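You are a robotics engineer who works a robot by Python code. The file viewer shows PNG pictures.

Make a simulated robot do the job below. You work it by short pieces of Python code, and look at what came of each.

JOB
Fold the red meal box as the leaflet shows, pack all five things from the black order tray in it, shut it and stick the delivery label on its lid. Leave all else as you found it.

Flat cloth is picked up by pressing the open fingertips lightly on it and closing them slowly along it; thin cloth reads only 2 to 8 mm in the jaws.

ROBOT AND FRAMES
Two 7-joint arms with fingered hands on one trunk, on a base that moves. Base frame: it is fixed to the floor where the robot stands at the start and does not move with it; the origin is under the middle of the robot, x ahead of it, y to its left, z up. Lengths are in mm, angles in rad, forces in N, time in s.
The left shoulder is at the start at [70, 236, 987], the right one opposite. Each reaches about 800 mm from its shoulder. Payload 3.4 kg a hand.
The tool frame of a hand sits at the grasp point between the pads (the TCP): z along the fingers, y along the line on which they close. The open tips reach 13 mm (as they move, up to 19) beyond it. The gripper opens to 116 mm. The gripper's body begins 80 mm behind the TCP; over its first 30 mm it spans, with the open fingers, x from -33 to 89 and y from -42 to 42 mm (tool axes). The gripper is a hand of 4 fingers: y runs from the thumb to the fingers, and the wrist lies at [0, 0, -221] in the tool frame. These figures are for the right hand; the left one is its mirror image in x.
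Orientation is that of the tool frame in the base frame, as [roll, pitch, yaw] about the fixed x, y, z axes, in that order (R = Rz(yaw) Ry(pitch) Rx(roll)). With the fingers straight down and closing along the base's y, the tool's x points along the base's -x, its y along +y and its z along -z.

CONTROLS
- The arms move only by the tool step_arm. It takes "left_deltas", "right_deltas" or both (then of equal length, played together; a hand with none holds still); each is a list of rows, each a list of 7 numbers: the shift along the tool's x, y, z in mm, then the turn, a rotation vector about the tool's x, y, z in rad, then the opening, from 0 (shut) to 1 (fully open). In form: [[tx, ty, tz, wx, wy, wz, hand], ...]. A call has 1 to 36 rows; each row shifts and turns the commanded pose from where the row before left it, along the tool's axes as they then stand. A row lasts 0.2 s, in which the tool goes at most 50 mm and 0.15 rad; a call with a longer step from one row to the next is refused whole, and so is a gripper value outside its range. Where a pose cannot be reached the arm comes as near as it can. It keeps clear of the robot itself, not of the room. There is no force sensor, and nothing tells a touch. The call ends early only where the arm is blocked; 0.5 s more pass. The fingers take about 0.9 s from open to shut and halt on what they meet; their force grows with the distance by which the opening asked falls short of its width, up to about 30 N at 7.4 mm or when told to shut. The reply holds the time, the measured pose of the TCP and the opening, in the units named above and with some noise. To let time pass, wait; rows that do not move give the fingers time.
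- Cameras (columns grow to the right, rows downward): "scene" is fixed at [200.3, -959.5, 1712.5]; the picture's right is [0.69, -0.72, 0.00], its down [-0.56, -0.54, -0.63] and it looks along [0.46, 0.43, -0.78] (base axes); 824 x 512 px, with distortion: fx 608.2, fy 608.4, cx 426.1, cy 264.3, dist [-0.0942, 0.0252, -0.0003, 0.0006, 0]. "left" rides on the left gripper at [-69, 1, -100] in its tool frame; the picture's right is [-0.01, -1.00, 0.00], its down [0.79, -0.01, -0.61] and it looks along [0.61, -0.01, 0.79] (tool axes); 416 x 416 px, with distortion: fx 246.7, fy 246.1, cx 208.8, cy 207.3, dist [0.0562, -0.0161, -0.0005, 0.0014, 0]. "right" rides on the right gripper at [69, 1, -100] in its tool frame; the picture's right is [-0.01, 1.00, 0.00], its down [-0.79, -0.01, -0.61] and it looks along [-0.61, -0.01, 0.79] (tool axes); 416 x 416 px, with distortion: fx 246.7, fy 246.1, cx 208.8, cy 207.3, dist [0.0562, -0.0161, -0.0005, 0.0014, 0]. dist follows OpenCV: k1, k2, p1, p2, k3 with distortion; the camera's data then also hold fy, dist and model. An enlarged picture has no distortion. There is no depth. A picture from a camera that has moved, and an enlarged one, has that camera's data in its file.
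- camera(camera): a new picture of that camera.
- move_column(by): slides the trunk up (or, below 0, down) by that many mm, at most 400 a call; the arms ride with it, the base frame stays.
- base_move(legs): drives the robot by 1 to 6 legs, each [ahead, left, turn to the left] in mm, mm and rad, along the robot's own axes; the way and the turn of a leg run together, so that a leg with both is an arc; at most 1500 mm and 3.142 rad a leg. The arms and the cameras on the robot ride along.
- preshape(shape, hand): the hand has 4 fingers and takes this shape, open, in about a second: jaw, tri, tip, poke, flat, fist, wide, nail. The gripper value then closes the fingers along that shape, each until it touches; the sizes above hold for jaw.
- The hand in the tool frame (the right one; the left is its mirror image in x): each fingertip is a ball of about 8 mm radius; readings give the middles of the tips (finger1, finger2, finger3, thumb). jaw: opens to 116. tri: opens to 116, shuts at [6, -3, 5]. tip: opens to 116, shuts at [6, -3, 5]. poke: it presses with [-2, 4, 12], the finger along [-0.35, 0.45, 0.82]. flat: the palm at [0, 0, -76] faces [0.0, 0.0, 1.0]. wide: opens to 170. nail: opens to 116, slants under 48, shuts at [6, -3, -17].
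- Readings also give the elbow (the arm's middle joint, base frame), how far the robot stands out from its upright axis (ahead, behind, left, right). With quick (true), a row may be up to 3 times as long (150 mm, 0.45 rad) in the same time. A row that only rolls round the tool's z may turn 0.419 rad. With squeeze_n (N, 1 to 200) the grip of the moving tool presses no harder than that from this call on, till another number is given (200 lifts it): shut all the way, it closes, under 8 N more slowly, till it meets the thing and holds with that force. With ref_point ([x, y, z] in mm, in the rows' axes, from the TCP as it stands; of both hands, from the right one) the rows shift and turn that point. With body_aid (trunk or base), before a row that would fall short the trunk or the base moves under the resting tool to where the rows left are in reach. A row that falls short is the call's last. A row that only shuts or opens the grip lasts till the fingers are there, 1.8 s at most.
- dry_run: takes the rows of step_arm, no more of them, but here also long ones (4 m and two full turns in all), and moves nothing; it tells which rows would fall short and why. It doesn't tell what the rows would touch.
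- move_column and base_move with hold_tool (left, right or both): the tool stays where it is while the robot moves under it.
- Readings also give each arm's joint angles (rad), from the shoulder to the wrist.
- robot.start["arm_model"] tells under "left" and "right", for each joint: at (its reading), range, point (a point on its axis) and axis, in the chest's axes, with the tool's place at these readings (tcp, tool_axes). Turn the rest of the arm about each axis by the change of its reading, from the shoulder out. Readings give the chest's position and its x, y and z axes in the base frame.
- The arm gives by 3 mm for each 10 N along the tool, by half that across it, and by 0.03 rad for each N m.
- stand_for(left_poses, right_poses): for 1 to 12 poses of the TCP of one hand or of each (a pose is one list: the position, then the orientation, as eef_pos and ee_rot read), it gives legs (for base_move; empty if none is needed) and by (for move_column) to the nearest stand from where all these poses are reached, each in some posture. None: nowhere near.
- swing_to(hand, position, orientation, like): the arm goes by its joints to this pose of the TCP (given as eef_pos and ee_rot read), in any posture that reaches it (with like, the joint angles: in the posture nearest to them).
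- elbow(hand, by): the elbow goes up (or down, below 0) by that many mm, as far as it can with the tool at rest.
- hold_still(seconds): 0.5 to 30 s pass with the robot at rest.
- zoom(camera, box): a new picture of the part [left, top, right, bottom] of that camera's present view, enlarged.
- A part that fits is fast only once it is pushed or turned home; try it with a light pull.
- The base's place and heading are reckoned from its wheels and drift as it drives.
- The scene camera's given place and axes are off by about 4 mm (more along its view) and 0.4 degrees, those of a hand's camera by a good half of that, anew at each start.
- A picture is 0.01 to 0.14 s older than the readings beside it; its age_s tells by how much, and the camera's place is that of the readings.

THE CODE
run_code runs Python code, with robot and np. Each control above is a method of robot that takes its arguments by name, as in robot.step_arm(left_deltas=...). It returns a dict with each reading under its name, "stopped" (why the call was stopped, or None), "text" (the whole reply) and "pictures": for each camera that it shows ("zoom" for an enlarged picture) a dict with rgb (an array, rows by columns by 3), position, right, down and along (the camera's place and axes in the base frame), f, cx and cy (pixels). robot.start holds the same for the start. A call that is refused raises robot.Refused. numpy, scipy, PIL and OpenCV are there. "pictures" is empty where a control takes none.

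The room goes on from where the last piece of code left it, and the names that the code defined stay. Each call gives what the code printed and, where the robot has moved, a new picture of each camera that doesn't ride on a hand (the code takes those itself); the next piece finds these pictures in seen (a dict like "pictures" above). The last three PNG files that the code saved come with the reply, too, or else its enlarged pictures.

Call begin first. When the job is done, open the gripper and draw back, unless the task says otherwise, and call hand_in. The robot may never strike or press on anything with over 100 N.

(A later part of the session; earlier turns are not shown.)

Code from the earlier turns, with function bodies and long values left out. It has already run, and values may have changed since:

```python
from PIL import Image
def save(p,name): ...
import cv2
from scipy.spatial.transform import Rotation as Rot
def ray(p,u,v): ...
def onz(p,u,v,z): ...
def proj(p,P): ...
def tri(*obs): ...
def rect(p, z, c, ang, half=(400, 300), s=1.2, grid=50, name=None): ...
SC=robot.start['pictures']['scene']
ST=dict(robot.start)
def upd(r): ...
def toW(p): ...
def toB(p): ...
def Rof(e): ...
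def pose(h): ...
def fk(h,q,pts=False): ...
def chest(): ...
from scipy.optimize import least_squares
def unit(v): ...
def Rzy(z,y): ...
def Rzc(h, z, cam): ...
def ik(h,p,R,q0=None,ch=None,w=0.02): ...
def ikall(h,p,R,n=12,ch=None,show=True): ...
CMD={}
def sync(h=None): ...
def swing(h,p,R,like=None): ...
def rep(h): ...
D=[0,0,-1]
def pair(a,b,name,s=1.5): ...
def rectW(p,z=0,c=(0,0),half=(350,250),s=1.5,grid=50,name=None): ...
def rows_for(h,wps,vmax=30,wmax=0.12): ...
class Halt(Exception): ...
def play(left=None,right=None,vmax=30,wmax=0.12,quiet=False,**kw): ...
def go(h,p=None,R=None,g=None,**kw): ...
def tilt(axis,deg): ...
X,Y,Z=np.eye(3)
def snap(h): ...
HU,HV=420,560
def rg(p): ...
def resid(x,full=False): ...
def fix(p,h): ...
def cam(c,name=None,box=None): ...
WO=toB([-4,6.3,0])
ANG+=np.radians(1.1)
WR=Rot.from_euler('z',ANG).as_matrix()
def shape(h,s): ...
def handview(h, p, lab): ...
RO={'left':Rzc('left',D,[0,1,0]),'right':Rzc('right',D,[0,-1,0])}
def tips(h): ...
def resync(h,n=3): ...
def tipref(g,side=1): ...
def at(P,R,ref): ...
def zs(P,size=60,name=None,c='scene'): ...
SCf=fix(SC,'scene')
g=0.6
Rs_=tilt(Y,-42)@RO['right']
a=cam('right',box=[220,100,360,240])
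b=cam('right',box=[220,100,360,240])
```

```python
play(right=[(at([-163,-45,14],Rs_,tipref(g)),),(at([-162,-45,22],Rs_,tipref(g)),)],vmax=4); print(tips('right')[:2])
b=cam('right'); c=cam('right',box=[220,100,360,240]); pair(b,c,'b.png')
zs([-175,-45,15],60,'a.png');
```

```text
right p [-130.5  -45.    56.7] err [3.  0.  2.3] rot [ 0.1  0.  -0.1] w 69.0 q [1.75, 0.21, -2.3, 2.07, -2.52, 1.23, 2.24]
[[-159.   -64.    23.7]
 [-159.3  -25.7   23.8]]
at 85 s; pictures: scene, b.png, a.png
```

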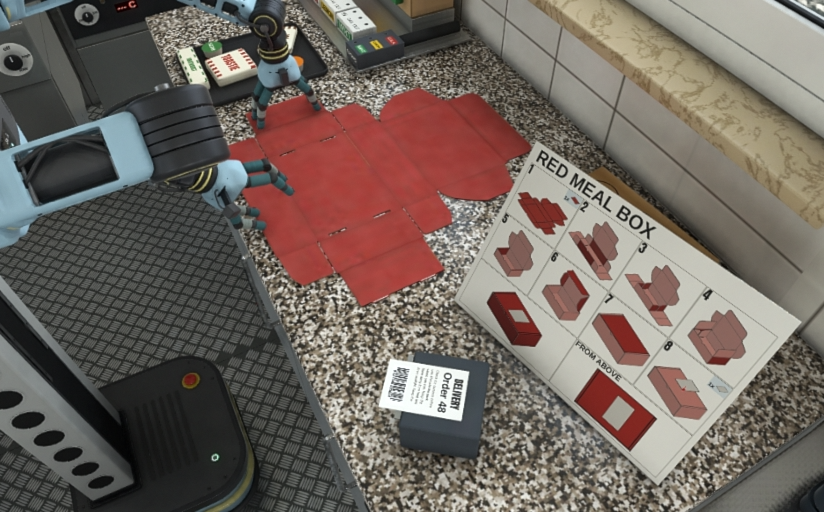

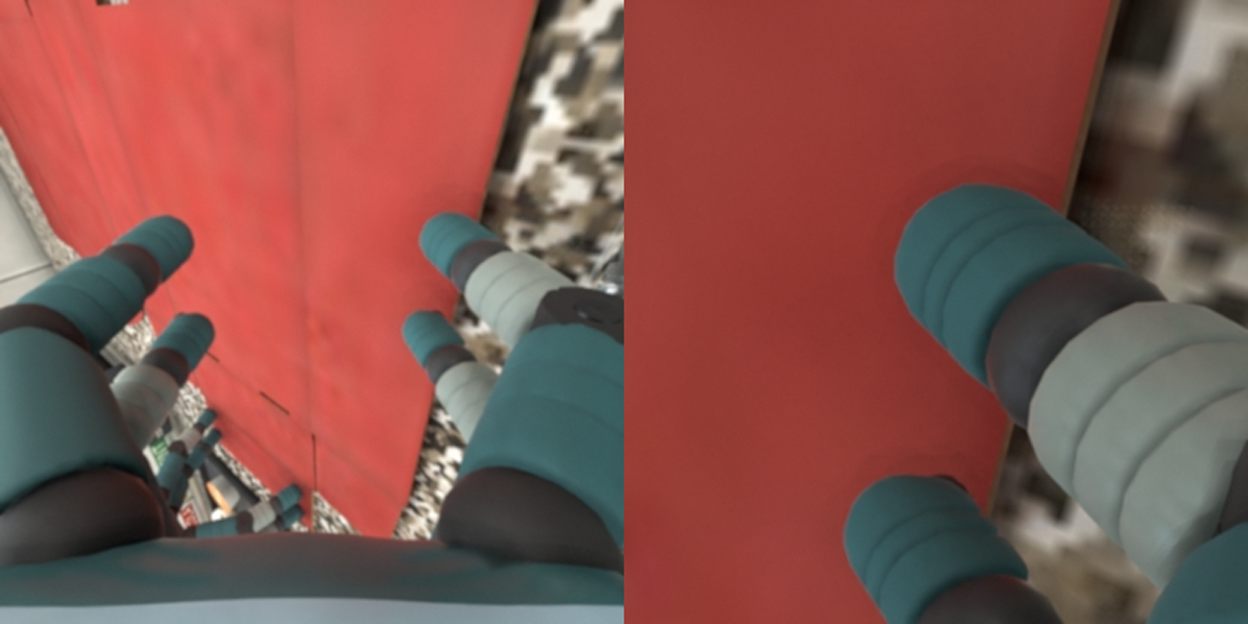

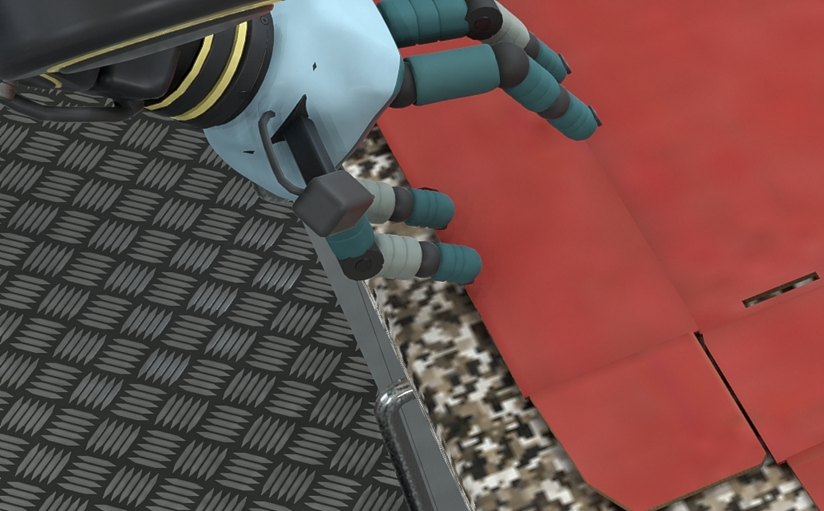

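```python
S=zs([-60,-60,0],110); rectW(S,2.5,c=(-50,-50),half=(300,170),s=2,name='a.png')
cam('left','b.png');
```

```text
at 85 s; pictures: a.png, b.png
```

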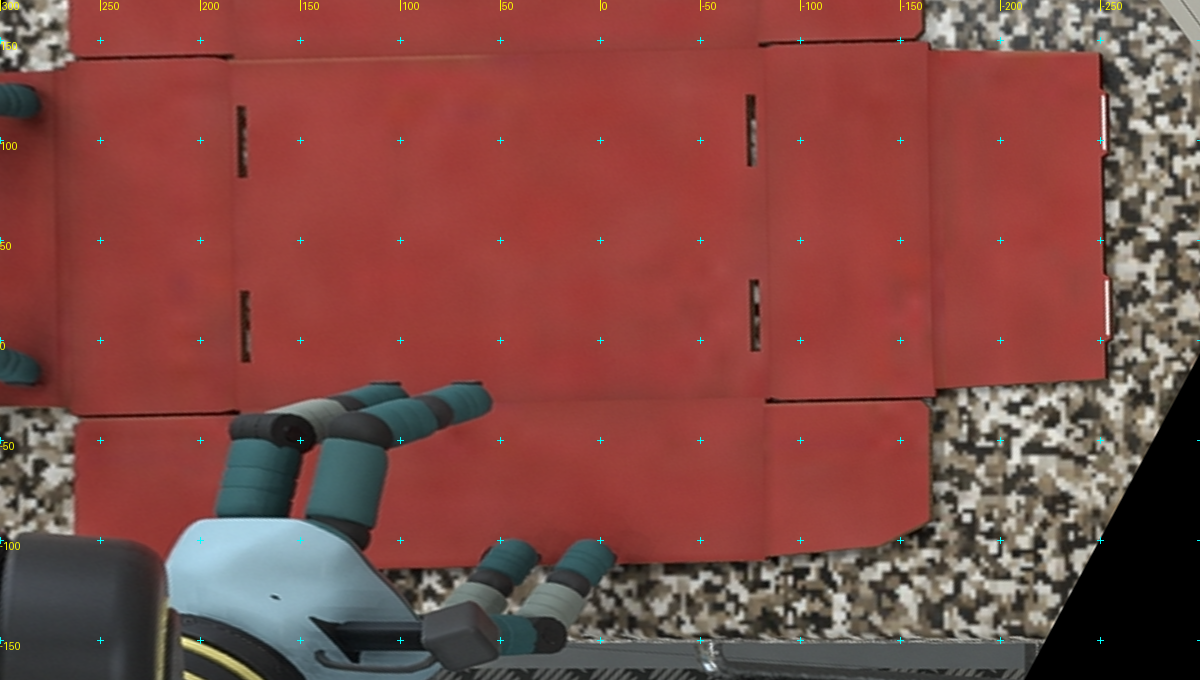

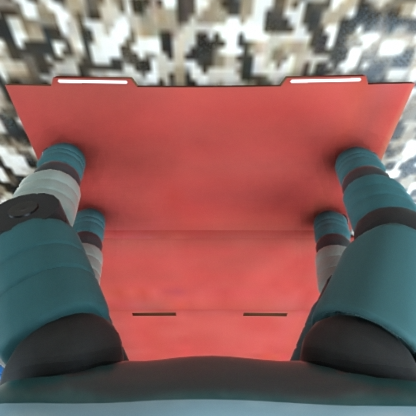

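```python
play(right=[(at([-180,-45,60],Rs_,tipref(g)),)],quiet=True)
Rn=tilt(Y,-8)@RO['right']
play(right=[([-150,-45,70],Rn,1.0)],quiet=True)
shape('right','nail'); go('right',g=0.35,quiet=True); go('right',g=0.35,quiet=True)
ft=np.array(ST['right_fingertips']); print(ft); nref=np.array([0,ft[:2,1].mean(),ft[:2,2].mean()])
resync('right',2)
play(right=[(at([-178,-45,25],Rn,nref),)])
for z in (15,12,10,8):
    go('right',at([-178,-45,z],Rn,nref),quiet=True); print(z,tips('right').ravel(),pose('right')[0]-CMD['right'][0])
zs([-170,-45,15],43,'a.png'); cam('right','b.png')
```

```text
[[ 19.3  26.1 -15.1]
 [-18.3  25.9 -15.4]
 [-19.5 -26.  -15.8]
 [ 18.1 -25.9 -16. ]]
right p [-149.4  -46.8   12.5] err [ 0.8 -1.8 -1. ] rot [-0.2 -0.   0.1] w 40.2 q [1.69, 0.28, -2.19, 1.76, -1.73, 0.96, 1.52]
15 [-178.7  -64.7   14.4 -178.5  -27.1   14.8 -127.2  -25.9   22.6 -127.4  -63.5   22.7] [-0.6 -0.4 -0.3]
12 [-177.9  -63.9   10.7 -177.7  -26.3   11.1 -126.4  -25.2   18.9 -126.6  -62.8   19. ] [ 0.2  0.4 -1. ]
10 [-177.2  -64.6   10.2 -177.   -26.6   10.4 -125.7  -25.6   18.2 -126.   -63.2   18.3] [0.9 0.  0.3]
8 [-177.3  -64.5   10.1 -177.3  -26.5   10.2 -126.   -25.3   17.8 -126.1  -62.9   17.9] [0.6 0.2 2. ]
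at 96 s; pictures: scene, a.png, b.png
```

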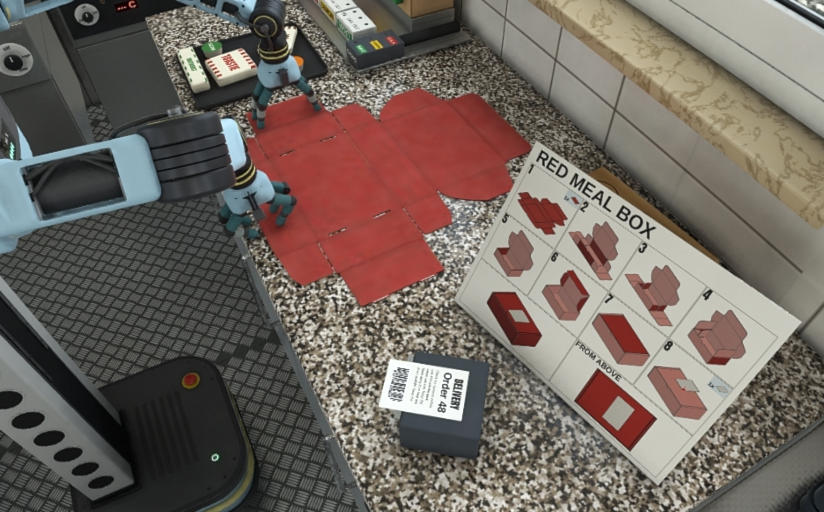

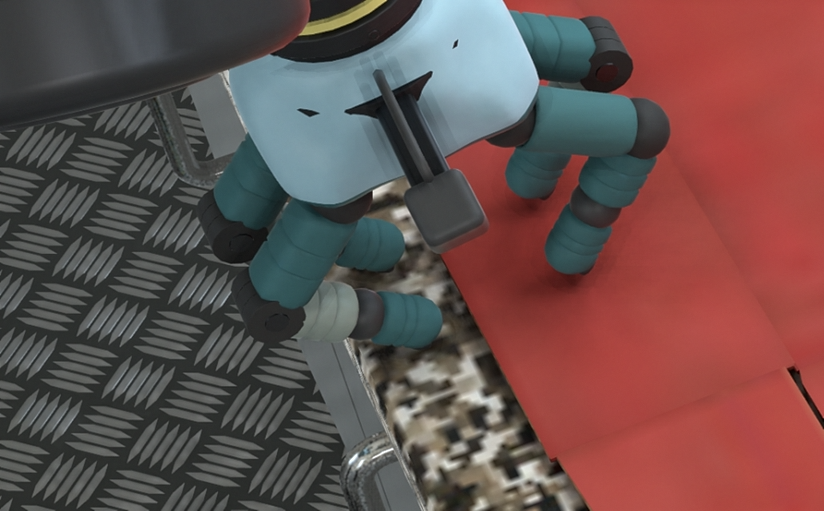

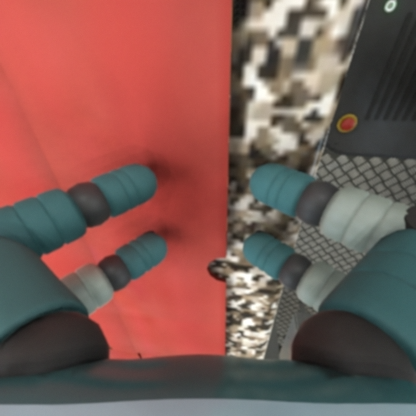

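```python
ims=[]
for u in (-168,-165,-162,-159):
    go('right',at([u,-45,8],Rn,nref),quiet=True,vmax=3); print(u,tips('right')[:2].ravel(),pose('right')[0]-CMD['right'][0])
    ims.append(cam('right',box=[190,130,330,270])['rgb'])
Image.fromarray(np.hstack(ims).astype(np.uint8)).save('a.png')
zs([-160,-45,15],43,'b.png');
```

```text
-168 [-170.5  -63.3    9.6 -169.6  -24.9    9.8] [-0.9  0.8  2. ]
-165 [-167.5  -63.7   10.6 -166.6  -25.3   10.8] [-0.9  0.3  3. ]
-162 [-165.9  -63.4   10.7 -164.9  -25.    11.1] [-2.3  0.7  3.2]
-159 [-164.   -63.4   10.2 -164.   -25.9   10.2] [-3.9  0.3  1.6]
at 100 s; pictures: scene, a.png, b.png
```

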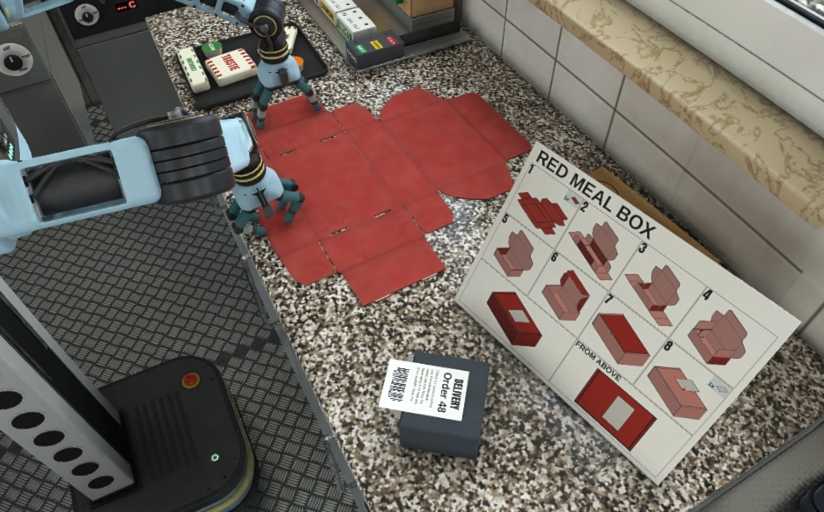

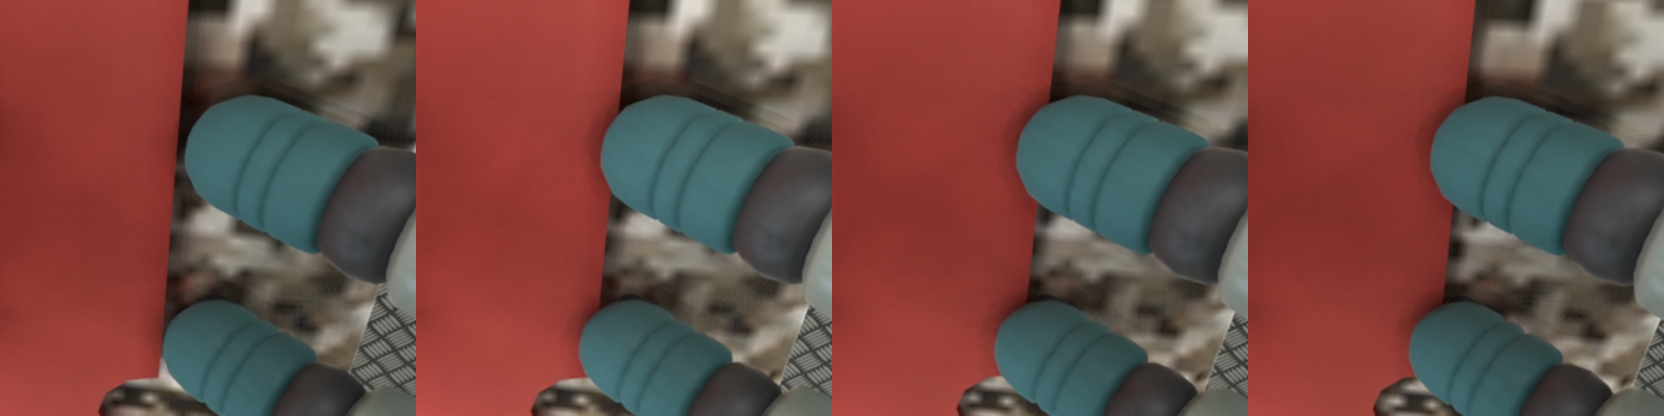

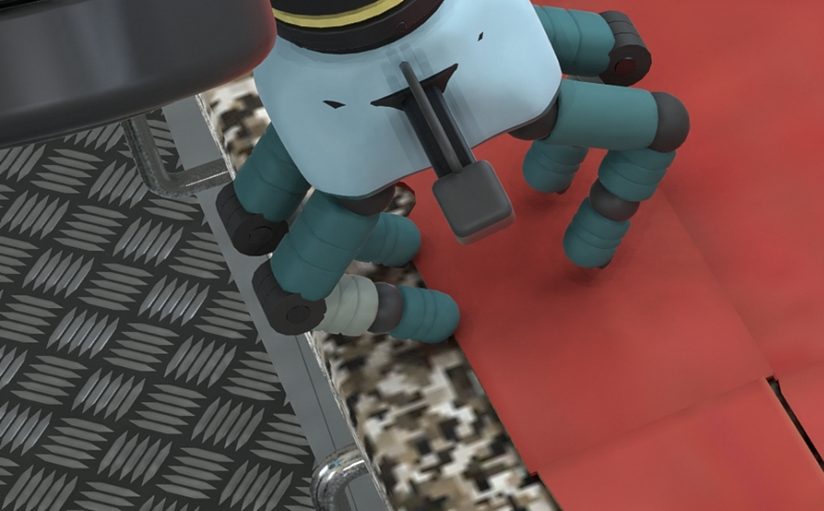

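```python
ims=[]
for u,z in ((-160,11),(-160.5,13),(-160.5,16),(-160.5,20)):
    go('right',at([u,-45,z],Rn,nref),quiet=True,vmax=2); print(u,tips('right')[:2].ravel(),pose('right')[0]-CMD['right'][0])
    ims.append(cam('right',box=[190,130,330,270])['rgb'])
Image.fromarray(np.hstack(ims).astype(np.uint8)).save('a.png')
zs([-160,-85,15],43,'b.png');
```

```text
-160 [-161.8  -64.7   10.6 -161.7  -26.8   10.4] [-1.1 -0.5  0.2]
-160.5 [-161.8  -62.3   13.2 -162.4  -25.2   11.2] [-1.2  1.1 -0.9]
-160.5 [-159.8  -63.5   15.2 -160.4  -26.4   13.2] [ 0.8 -0.  -1.8]
-160.5 [-160.3  -62.9   19.6 -160.8  -25.4   19.2] [ 0.4  0.5 -1.5]
at 103 s; pictures: scene, a.png, b.png
```

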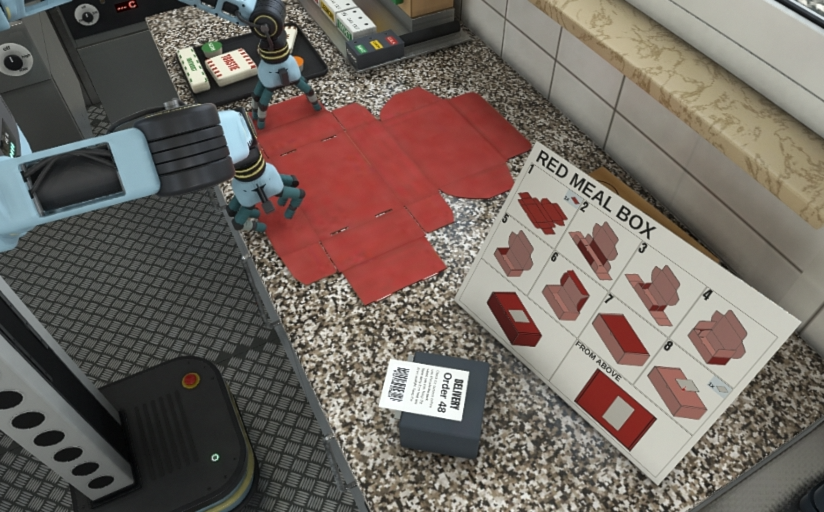

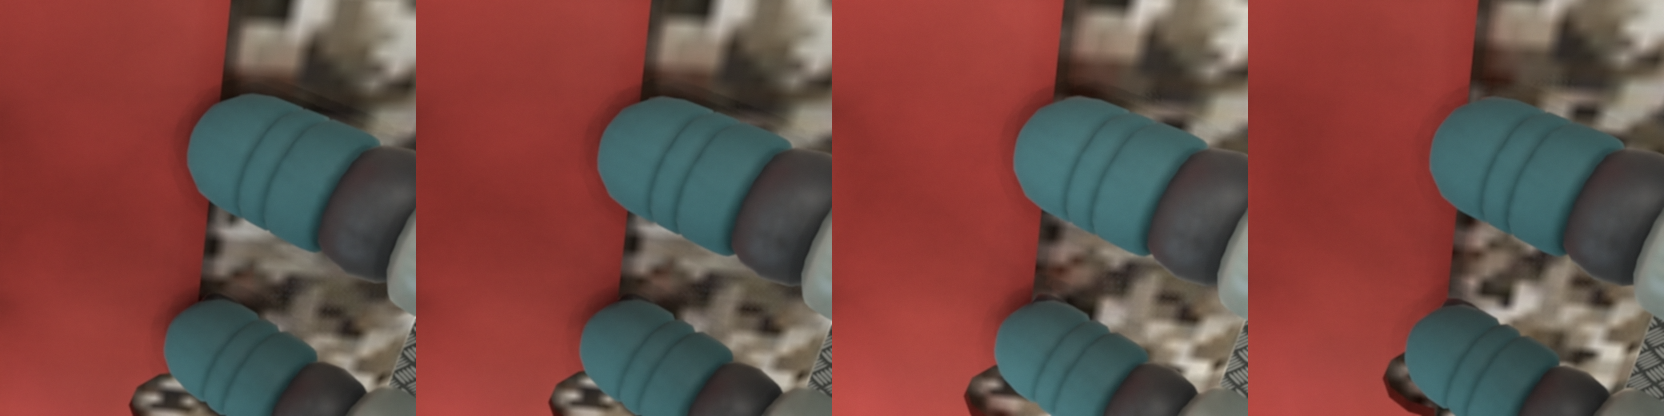

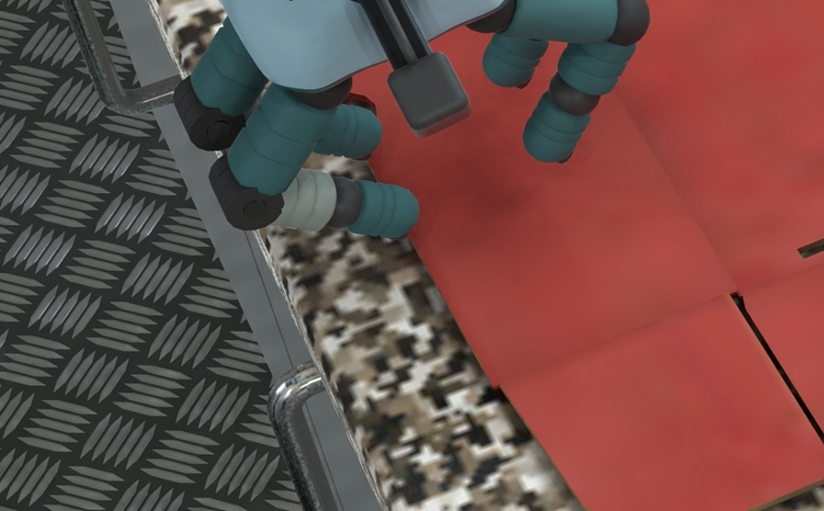

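```python
play(right=[(at([-172,-45,22],Rn,nref),)],quiet=True)
play(left=[([0,255,120],)],quiet=True); resync('left',2)
Rl=Rzc('left',[0,-0.8,-0.6],[0,0.6,-0.8])
play(left=[([-165,150,130],Rl),([-165,110,45],Rl)])
print(toW(cam('left')['position']))
play(right=[(at([-172,-45,9],Rn,nref),)],vmax=4)
zs([-168,-26,8],35,'a.png',c='left'); cam('left','b.png')
```

```text
left p [-164.2  108.    44.9] err [ 0.8 -2.  -0.1] rot [-0.2  0.1 -0.1] w 115.8 q [1.28, 1.06, -1.9, 1.8, -0.69, 0.6, -0.02]
[-164.5  230.    47.1]
right p [-142.1  -44.1   -2.2] err [2.  0.9 0.3] rot [0.1 0.1 0.1] w 40.1 q [1.64, 0.26, -2.2, 1.7, -1.76, 0.94, 1.51]
at 111 s; pictures: scene, a.png, b.png
```

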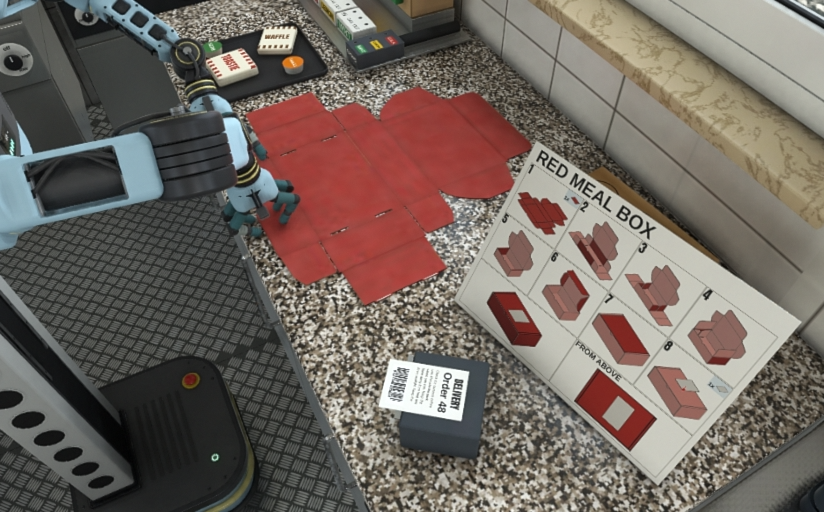

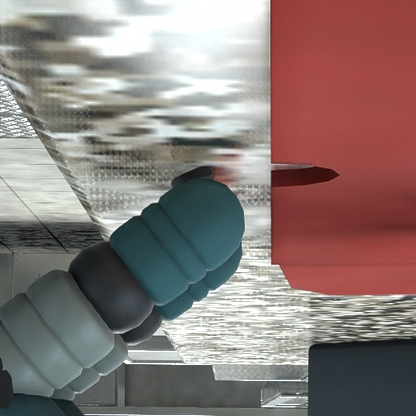

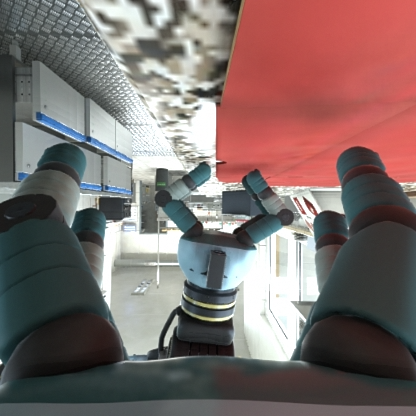

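```python
play(left=[([-165,130,130],Rl),([-80,190,110],RO['left']),([8,190,50],None,0.8)],right=[([-150,-60,90],RO['right'])],quiet=True)
shape('right','jaw')
play(right=[([12,-190,90],RO['right'],0.8),([12,-190,50],)],quiet=True)
resync('left',2);resync('right',2)
play(left=[([5,190,24],RO['left'])],right=[([13,-190,24],RO['right'])])
play(left=[([5,190,14],)],right=[([13,-190,14],)],vmax=4); print(tips('left')[:,2],tips('right')[:,2])
play(left=[([-60,190,14],)],right=[([-62,-190,14],)],vmax=8)
S=zs([-40,0,0],130); rectW(S,2.5,c=(0,0),half=(350,270),s=1.6,name='a.png');
```

```text
left p [  5.4 191.7  23.8] err [ 0.4  1.7 -0.2] rot [ 0.3  0.3 -0.1] w 92.9 q [1.58, 0.39, -2.12, 1.02, -1.26, 1.12, 0.57]
right p [  13.3 -189.4   23.2] err [ 0.3  0.6 -0.8] rot [0.1 0.  0.2] w 92.3 q [1.52, 0.32, -2.05, 0.89, -1.28, 1.16, 0.5]
left p [  4.7 190.2  16.2] err [-0.3  0.2  2.2] rot [ 0.2  0.1 -0.2] w 92.9 q [1.56, 0.38, -2.12, 1.0, -1.26, 1.1, 0.56]
right p [  13.  -190.3   16.2] err [-0.  -0.3  2.2] rot [-0.   0.   0.2] w 92.3 q [1.5, 0.31, -2.05, 0.86, -1.28, 1.15, 0.48]
[11.5 12.3 11.  11.4] [10.7 12.  12.3 11.3]
left p [-59.5 188.9  16.8] err [ 0.5 -1.1  2.8] rot [-0.2 -0.1 -0.2] w 94.3 q [1.72, 0.55, -2.23, 1.46, -1.35, 1.02, 0.81]
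right p [ -61.3 -189.9   17. ] err [0.7 0.1 3. ] rot [ 0.2 -0.   0.2] w 91.3 q [1.7, 0.54, -2.2, 1.43, -1.36, 1.03, 0.78]
at 125 s; pictures: scene, a.png
```

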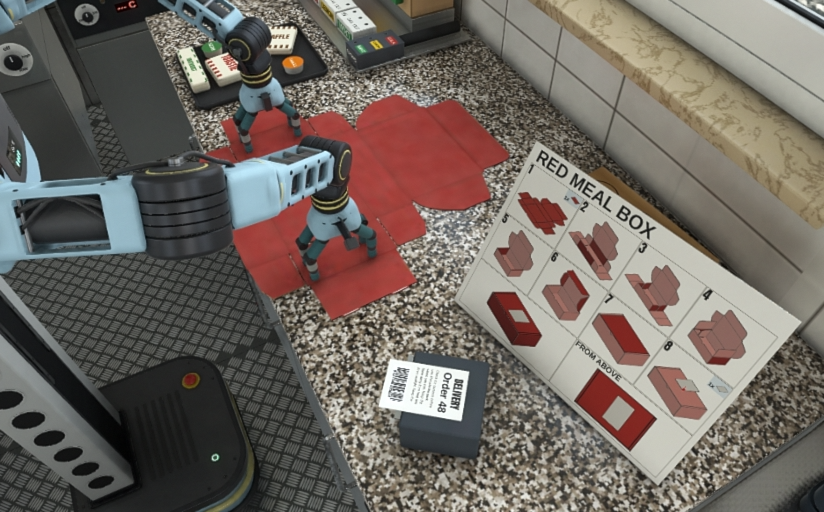

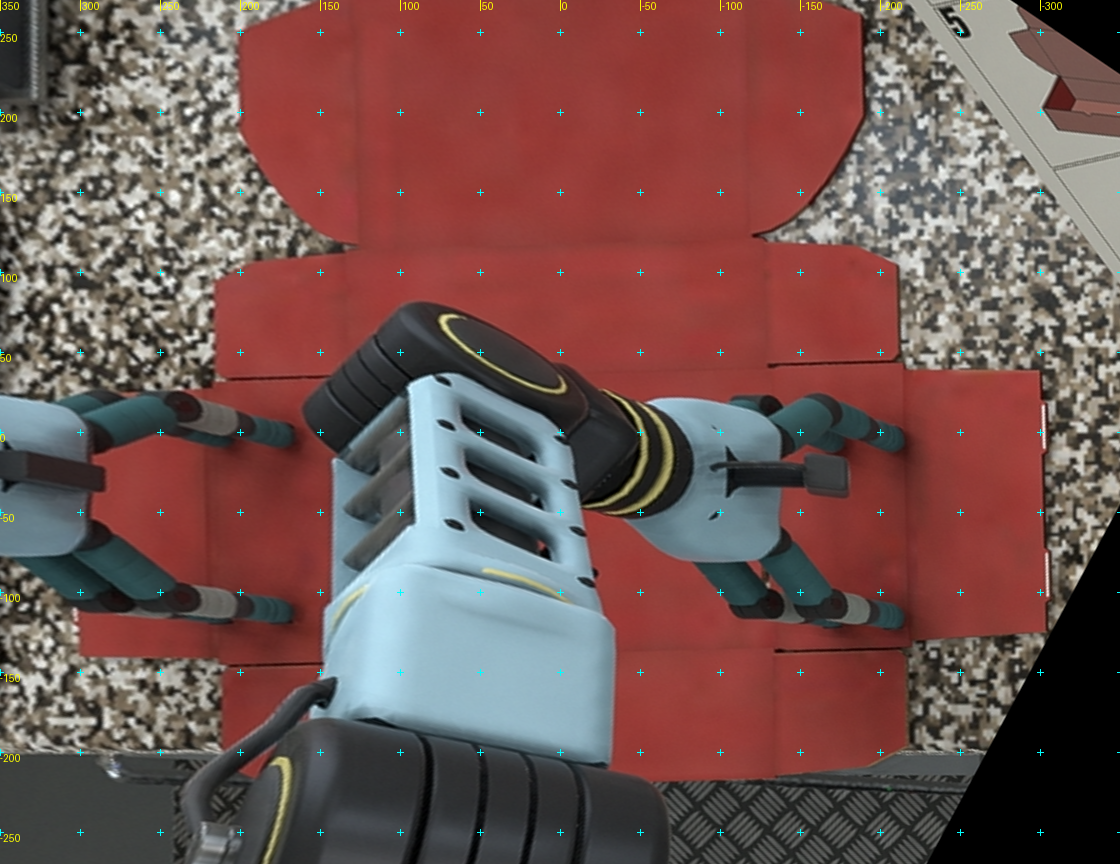

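```python
play(left=[([-60,190,30],),([-54,190,30],),([-54,190,15],)],right=[([-62,-190,30],),([-46,-190,30],),([-46,-190,15],)],vmax=6,quiet=True)
play(left=[([-78,190,15],tilt(Z,-1.5)@RO['left'])],right=[([-80,-190,15],tilt(Z,-1.5)@RO['right'])],vmax=3)
play(left=[([-78,190,40],RO['left']),([-78,255,40],RO['left'],1.0)],right=[([-80,-190,60],RO['right']),([-230,-250,120],None,0.6)],vmax=20)
S=zs([-40,0,0],130); rectW(S,2.5,c=(0,0),half=(350,270),s=1.6,name='a.png');
```

```text
left p [-75.7 189.5  16.9] err [ 2.3 -0.5  1.9] rot [0.1 0.  0.1] w 90.2 q [1.71, 0.61, -2.19, 1.55, -1.43, 1.03, 0.86]
right p [ -78.6 -191.7   16.7] err [ 1.4 -1.7  1.7] rot [0.1 0.  0.3] w 92.0 q [1.7, 0.59, -2.19, 1.53, -1.42, 1.03, 0.87]
left p [-77.2 254.   38.9] err [ 0.8 -1.  -1.1] rot [-0.1  0.3  0.1] w 115.7 q [1.76, 0.81, -2.18, 1.6, -1.44, 1.1, 0.74]
right p [-231.1 -252.   121.2] err [-1.1 -2.   1.2] rot [ 0.1 -0.  -0. ] w 70.1 q [2.0, 1.26, -2.14, 2.32, -1.59, 1.36, 1.0]
at 134 s; pictures: scene, a.png
```

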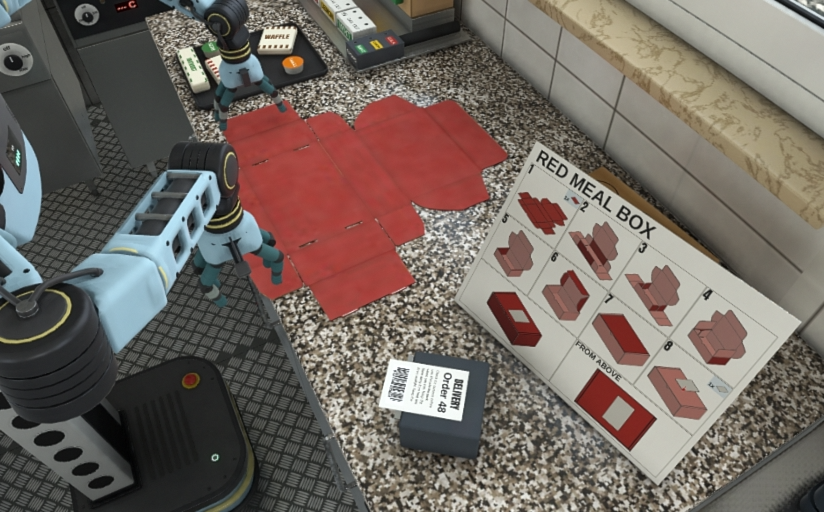

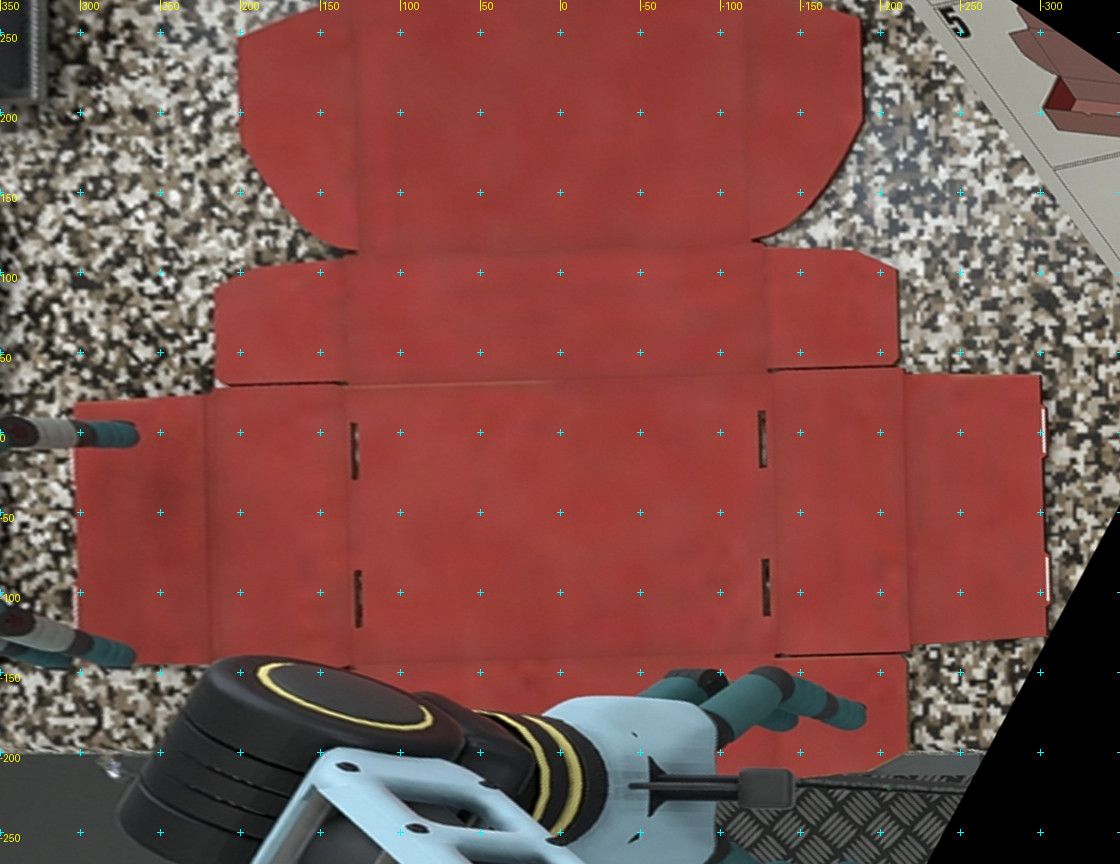

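```python
BOX=dict(c=np.array([-53.5,0.5]),a=np.radians(1.6))
def BR(): return tilt(Z,np.degrees(BOX['a']))
def BP(p): return BR()@np.array(p,float)+np.r_[BOX['c'],0]
def dry(left=None,right=None,vmax=60,wmax=0.3):
    rs={}
    if left is not None: rs['left']=rows_for('left',left,vmax,wmax)
    if right is not None: rs['right']=rows_for('right',right,vmax,wmax)
    for h,v in rs.items():
        r=robot.dry_run(**{h+'_deltas':[[float(x) for x in r[0]] for r in v[:36]]}); print(h,len(v),r['text'][:700])
play(left=[(BP([0,255,40]),BR()@RO['left']),(BP([0,255,22]),)],quiet=True); play(left=[(BP([0,255,12]),)],vmax=4)
g=0.6; VF=-75
def fw(th,r=62,off=9.5,tl=None):
    # lower tip centre for front wall angle th (deg): r along the wall, off below it
    t=np.radians(th); d=np.array([-np.cos(t),0,np.sin(t)]); n=np.array([np.sin(t),0,np.cos(t)])
    P=np.array([-87,VF,1.0])+r*d-off*n
    R=BR()@tilt(Y,-tl)@RO['right']
    return (at(BP(P),R,tipref(g)),R,g)
path0=[fw(0,110,-50,55),fw(0,100,10,55),fw(0,80,11,55),fw(2,71,10,55)]
path1=[fw(10,70,10,55),fw(20,68,10,50),fw(35,66,10,40),fw(50,65,10,30),fw(70,65,10,15),fw(90,65,10,0)]
dry(right=path0+path1)
for w in path0+path1: print(ik('right',w[0],w[1]))
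```

```text
left p [-60.5 255.4  15. ] err [ 0.1 -0.   3. ] rot [ 0.5 -0.1  0.2] w 115.8 q [1.66, 0.73, -2.17, 1.45, -1.44, 1.05, 0.72]
right 14 right hand would fall short: row 2, 3, 4, 5, 6, 7, 8 (row 2: joint 4 at its end (1 is at the shoulder); short by 37.0 mm and 0.209 rad; another posture of the arm reaches the last pose; with body_aid the robot looks for a place from which the rows are in reach)
right fingertips at the last pose, as now bent (base frame): [[533.0, -263.0, 945.0], [543.0, -226.0, 945.0], [625.0, -249.0, 945.0], [615.0, -284.0, 945.0]]
(array([ 1.7,  0.2, -2.4,  2.5, -2.8,  1.7,  2.5]), np.float64(0.04565105883341943), np.float64(0.0002978320907694948), np.float64(0.04632333762829033), array([-243.9, -264.9,  397.7]))
(array([ 1.6,  0. , -2.6,  2.3, -2.9,  1.7,  2.6]), np.float64(0.03936995573734366), np.float64(0.0003808323024267659), np.float64(3.669065051781217e-12), array([-241.8, -233.6,  370. ]))
(array([ 1.6,  0.1, -2.6,  2.2, -2.9,  1.6,  2.6]), np.float64(0.03914917289001119), np.float64(0.00040165664968127164), np.float64(7.644995747568828e-12), array([-241.6, -239. ,  378.2]))
(array([ 1.7,  0.1, -2.5,  2.2, -2.9,  1.6,  2.6]), np.float64(0.03884608070072934), np.float64(0.0004023856776121654), np.float64(3.0095925751538743e-11), array([-241.8, -244.7,  382.7]))
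(array([ 1.7,  0.1, -2.5,  2.3, -2.9,  1.6,  2.6]), np.float64(0.03807044467730967), np.float64(0.0003803815390483514), np.float64(7.993561368380142e-10), array([-242.4, -253.9,  386.4]))
(array([ 1.6,  0.3, -2.4,  2.3, -2.9,  1.5,  2.3]), np.float64(0.032845631074817), np.float64(0.0003093097736588392), np.float64(3.4412472871281352e-12), array([-252.8, -308.8,  372.4]))
(array([ 1.4,  0.6, -2. ,  2.3, -2.7,  1.4,  1.9]), np.float64(0.021564588392602984), np.float64(0.00018658291949576498), np.float64(0.15472572741368928), array([-280.2, -365.3,  339.1]))
(array([ 1.5,  0.6, -1.9,  2.2, -2.4,  1.4,  1.7]), np.float64(0.012963348823418307), np.float64(0.00011379729415817986), np.float64(0.33015348298626357), array([-283.6, -372.8,  345.6]))
(array([ 1.5,  0.6, -1.8,  1.9, -2. ,  1.3,  1.4]), np.float64(0.0037667874281824493), np.float64(4.011356034024805e-05), np.float64(0.5768814695772262), array([-275.6, -361.7,  357.7]))
(array([ 1.5,  0.5, -1.8,  1.6, -1.6,  1.4,  1.1]), np.float64(0.0005997781715117768), np.float64(2.3653746206289436e-05), np.float64(0.6532741236523352), array([-260.7, -329.7,  359.4]))
at 136 s; pictures: scene
```

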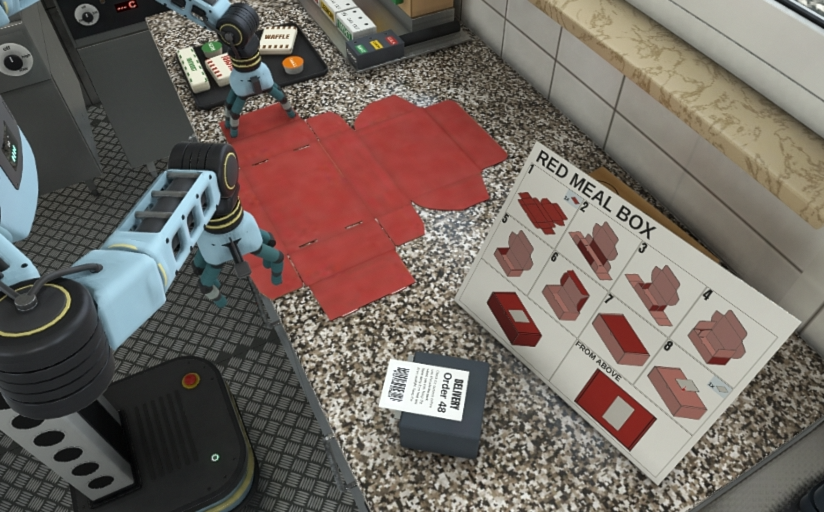

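```python
_s=fix(SC,'scene'); SCW=(toW(_s['position']),WR.T@np.stack([_s['right'],_s['down'],_s['along']],1))
_fix0=fix
def fix(p,h):
    if h!='scene': return _fix0(p,h)
    p=dict(p); p['position']=toB(SCW[0]); p['right'],p['down'],p['along']=(WR@SCW[1]).T; p['h']=h; return p
def zs(P,size=60,name=None,c='scene'):
    base=fix(SC,'scene') if c=='scene' else cam(c)
    u,v=proj(base,toB(P))[0]; k=824/512 if c=='scene' else 1
    Wd,H=(824,512) if c=='scene' else (416,416)
    u=np.clip(u,size*k,Wd-size*k); v=np.clip(v,size,H-size)
    return cam(c,name,[int(u-size*k),int(v-size),int(u+size*k),int(v+size)])
def rg(p):
    im=np.array(rectW(p,0,c=(100,0),half=(HV,HU),s=1,grid=0)); g=cv2.cvtColor(im,cv2.COLOR_RGB2GRAY).astype(np.float32)
    sat=im.max(2).astype(int)-im.min(2); ok=(sat<60)&(g>0); return g,ok
REF=[rg(fix(SC,'scene'))]
def reg(apply=True,hands=('left','right')):
    global WO,ANG,WR
    refs=REF+[rg(cam('scene'))]; A=[];B=[]
    for h in hands:
        gi,oi=rg(cam(h))
        for gj,oj in refs:
          for r_ in range(40,2*HU-40,16):
            for c_ in range(40,2*HV-40,16):
                u=100+HU-r_; v=HV-c_
                if u<-183 or u>300 or v>330 or v<-400: continue
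                if oi[r_-15:r_+16,c_-15:c_+16].mean()<0.97 or oj[r_-15:r_+16,c_-15:c_+16].mean()<0.9: continue
                t=gi[r_-15:r_+16,c_-15:c_+16]
                if t.std()<25: continue
                m=cv2.matchTemplate(gj[r_-33:r_+34,c_-33:c_+34],t,cv2.TM_CCOEFF_NORMED)
                _,mx,_,(x,y)=cv2.minMaxLoc(m)
                if mx<0.65 or min(x,y)==0 or max(x,y)==36: continue
                dx=0.5*(m[y,x-1]-m[y,x+1])/(m[y,x-1]-2*mx+m[y,x+1]); dy=0.5*(m[y-1,x]-m[y+1,x])/(m[y-1,x]-2*mx+m[y+1,x])
                A.append([u,v]);B.append([u-(y+dy-18),v-(x+dx-18)])
    A=np.array(A,float);B=np.array(B)
    if len(A)<8: print('reg: too few',len(A)); return
    def f(x):
        c,s_=np.cos(x[2]/1000),np.sin(x[2]/1000); return np.r_[(B@np.array([[c,s_],[-s_,c]])+x[:2]-A).ravel(),x[2]/5]
    s=least_squares(f,np.zeros(3),loss='soft_l1'); print('reg n',len(A),'V range',A[:,1].min(),A[:,1].max(),'shift',s.x,'res',np.median(np.abs(s.fun)).round(2))
    if apply:
        old={h:(toB(CMD[h][0]),WR@CMD[h][1]) for h in CMD}
        WO=toB([s.x[0],s.x[1],0]); ANG+=s.x[2]/1000; WR=Rot.from_euler('z',ANG).as_matrix()
        for h in CMD: CMD[h]=(toW(old[h][0]),WR.T@old[h][1])
play(left=[([-60,255,130],)],right=[([-150,-270,130],)],quiet=True)
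reg(False)
play(left=[([10,255,130],)],right=[([-60,-270,130],)],quiet=True)
def base(dx,dy=0):
    upd(robot.base_move(legs=[[dx,dy,0]])); ps={h:[] for h in CMD}
    for i in range(2):
        upd(robot.hold_still(seconds=0.5))
        for h in CMD: ps[h].append(pose(h))
    for h in CMD: CMD[h]=(np.mean([p[0] for p in ps[h]],0),Rot.from_matrix(np.array([p[1] for p in ps[h]])).mean().as_matrix())
    print('chest',chest()[0],ST['robot x, y, heading'])
base(-80); reg()
```

```text
reg n 85 V range -328.0 312.0 shift [ 0.3  2.4 -1. ] res 0.63
chest [-657.3    5.   383.8] [71.0, -13.0, -0.31]
reg n 100 V range -328.0 312.0 shift [ 1.9  0.5 -3.3] res 0.64
at 142 s; pictures: scene
```

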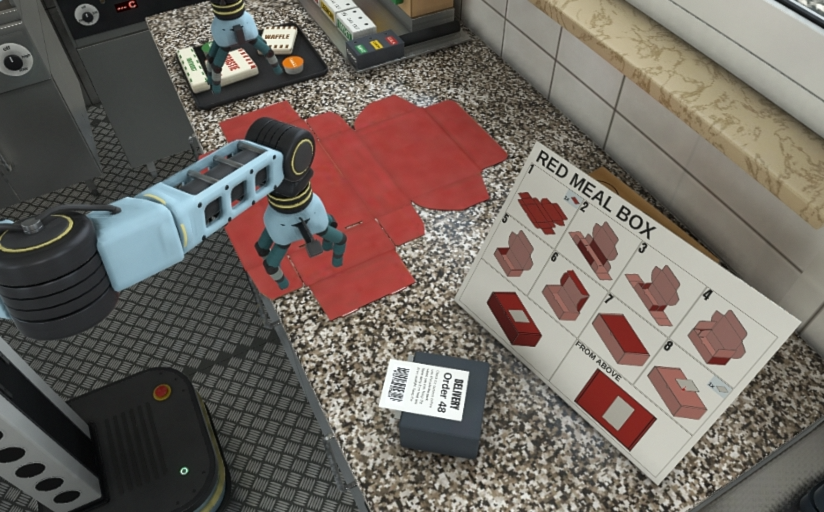

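```python
def column(by):
    play(left=[(CMD['left'][0],)],quiet=True) if False else None
    upd(robot.move_column(by=by)); ps={h:[] for h in CMD}
    for i in range(2):
        upd(robot.hold_still(seconds=0.5))
        for h in CMD: ps[h].append(pose(h))
    for h in CMD: CMD[h]=(np.mean([p[0] for p in ps[h]],0),Rot.from_matrix(np.array([p[1] for p in ps[h]])).mean().as_matrix())
    print('chest',chest()[0])
column(-60)
play(left=[(BP([0,255,40]),BR()@RO['left']),(BP([0,255,22]),)],right=[([-200,-150,100],)],quiet=True); play(left=[(BP([0,255,12]),)],vmax=4)
path0=[fw(0,110,-50,55),fw(0,100,10,55),fw(0,82,11,55)]
dry(right=path0+path1)
play(right=path0[:1]); play(right=path0[1:],vmax=10); print(tips('right'))
zs([-210,-75,0],60,'a.png'); cam('right','b.png');
```

```text
chest [-660.1    2.9  324.9]
left p [-61.2 256.   14.9] err [-0.6  0.6  2.9] rot [ 0.2 -0.   0.4] w 115.8 q [1.63, 0.52, -2.04, 0.98, -1.28, 1.24, 0.45]
right 13 every row is in reach
right fingertips at the last pose, as now bent (base frame): [[534.0, -261.0, 945.0], [545.0, -225.0, 945.0], [626.0, -247.0, 945.0], [616.0, -283.0, 945.0]]
right p [-229.5  -79.2   88.7] err [-1.6  0.2 -0.2] rot [-0.2 -0.2  0.3] w 70.5 q [1.83, 0.46, -2.21, 2.42, -2.71, 1.52, 2.17]
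right p [-199.7  -78.6   28.2] err [ 0.2 -0.   0.3] rot [-0.2 -0.   0.1] w 70.5 q [1.72, 0.39, -2.32, 2.22, -2.84, 1.42, 2.22]
[[-219.4  -98.2   -8.7]
 [-220.3  -60.8   -8.9]
 [-172.6  -58.5   61. ]
 [-169.6  -96.    61.5]]
at 152 s; pictures: scene, a.png, b.png
```

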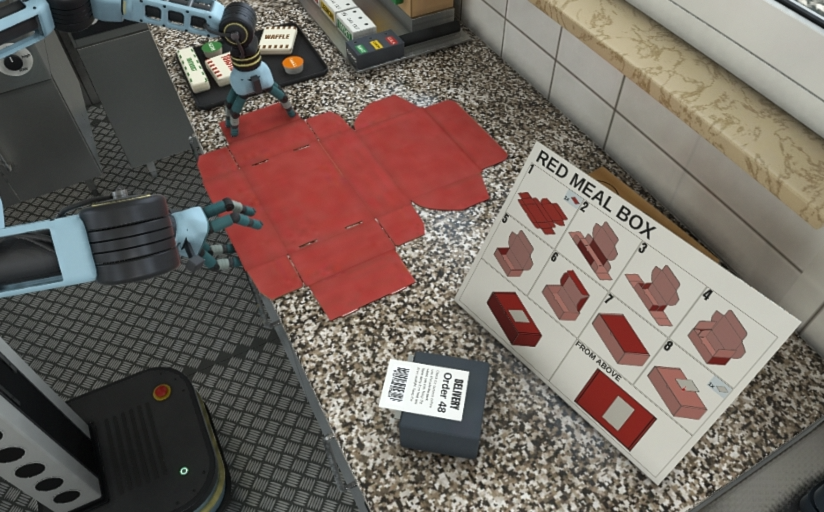

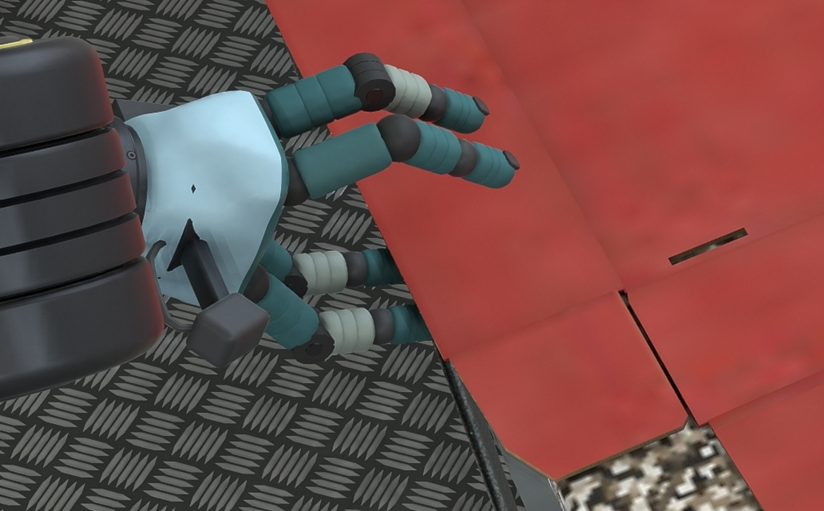

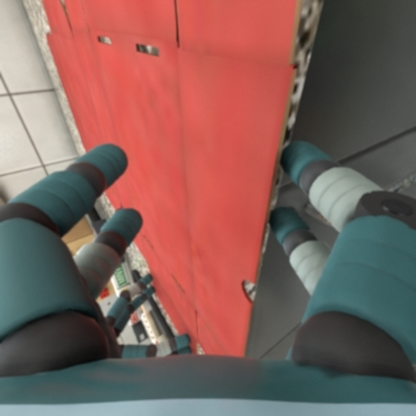

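```python
play(right=[fw(2,72,10,55),fw(10,70,10,55),fw(20,68,10,50),fw(35,66,10,40),fw(50,65,10,30)],vmax=8,wmax=0.08); print(tips('right'))
zs([-110,-75,0],110,'a.png'); cam('right','b.png');
```

```text
right p [-153.8  -78.1   70.1] err [-0.6 -0.8  0. ] rot [-0.1 -0.1  0.4] w 70.0 q [1.92, 0.49, -2.12, 1.97, -2.01, 1.05, 1.6]
[[-188.   -98.9   44.4]
 [-188.2  -60.8   45. ]
 [-115.5  -57.6   88.1]
 [-112.3  -95.1   87.8]]
at 155 s; pictures: scene, a.png, b.png
```

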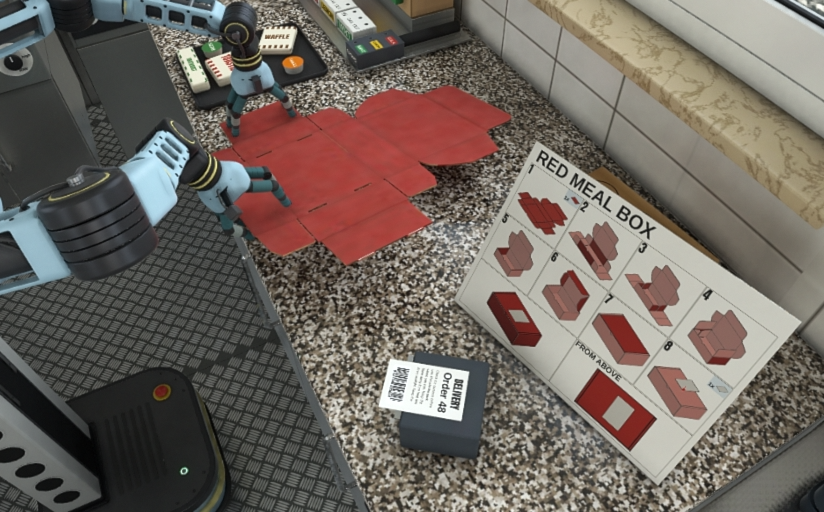

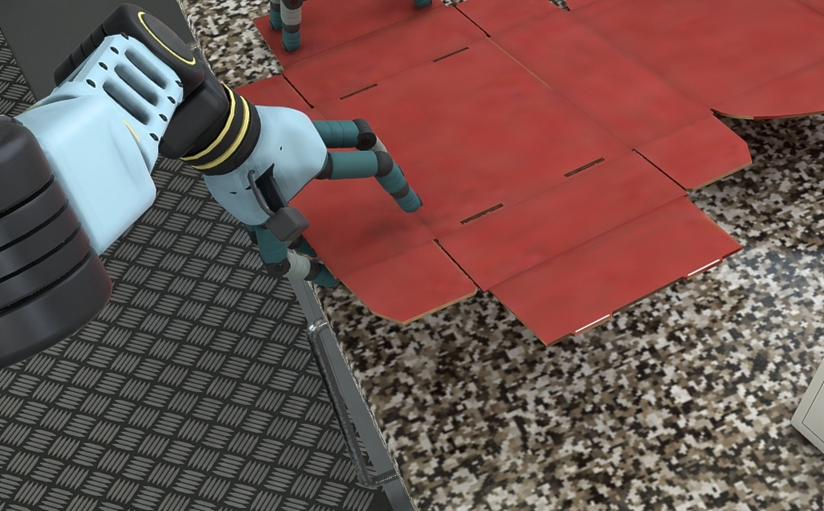

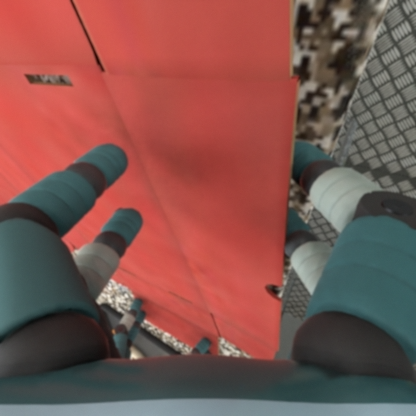

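```python
play(right=[fw(35,66,10,40),fw(20,68,10,50),fw(10,70,10,55),fw(2,72,10,55),fw(0,76,12,55)],vmax=8,wmax=0.08,quiet=True)
play(left=[(BP([0,255,70]),),(BP([15,70,70]),None,0.25)],quiet=True)
S=zs([-40,0,0],130); rectW(S,2.5,c=(0,0),half=(350,270),s=1.6,name='a.png'); cam('left','b.png');
```

```text
at 160 s; pictures: scene, a.png, b.png
```

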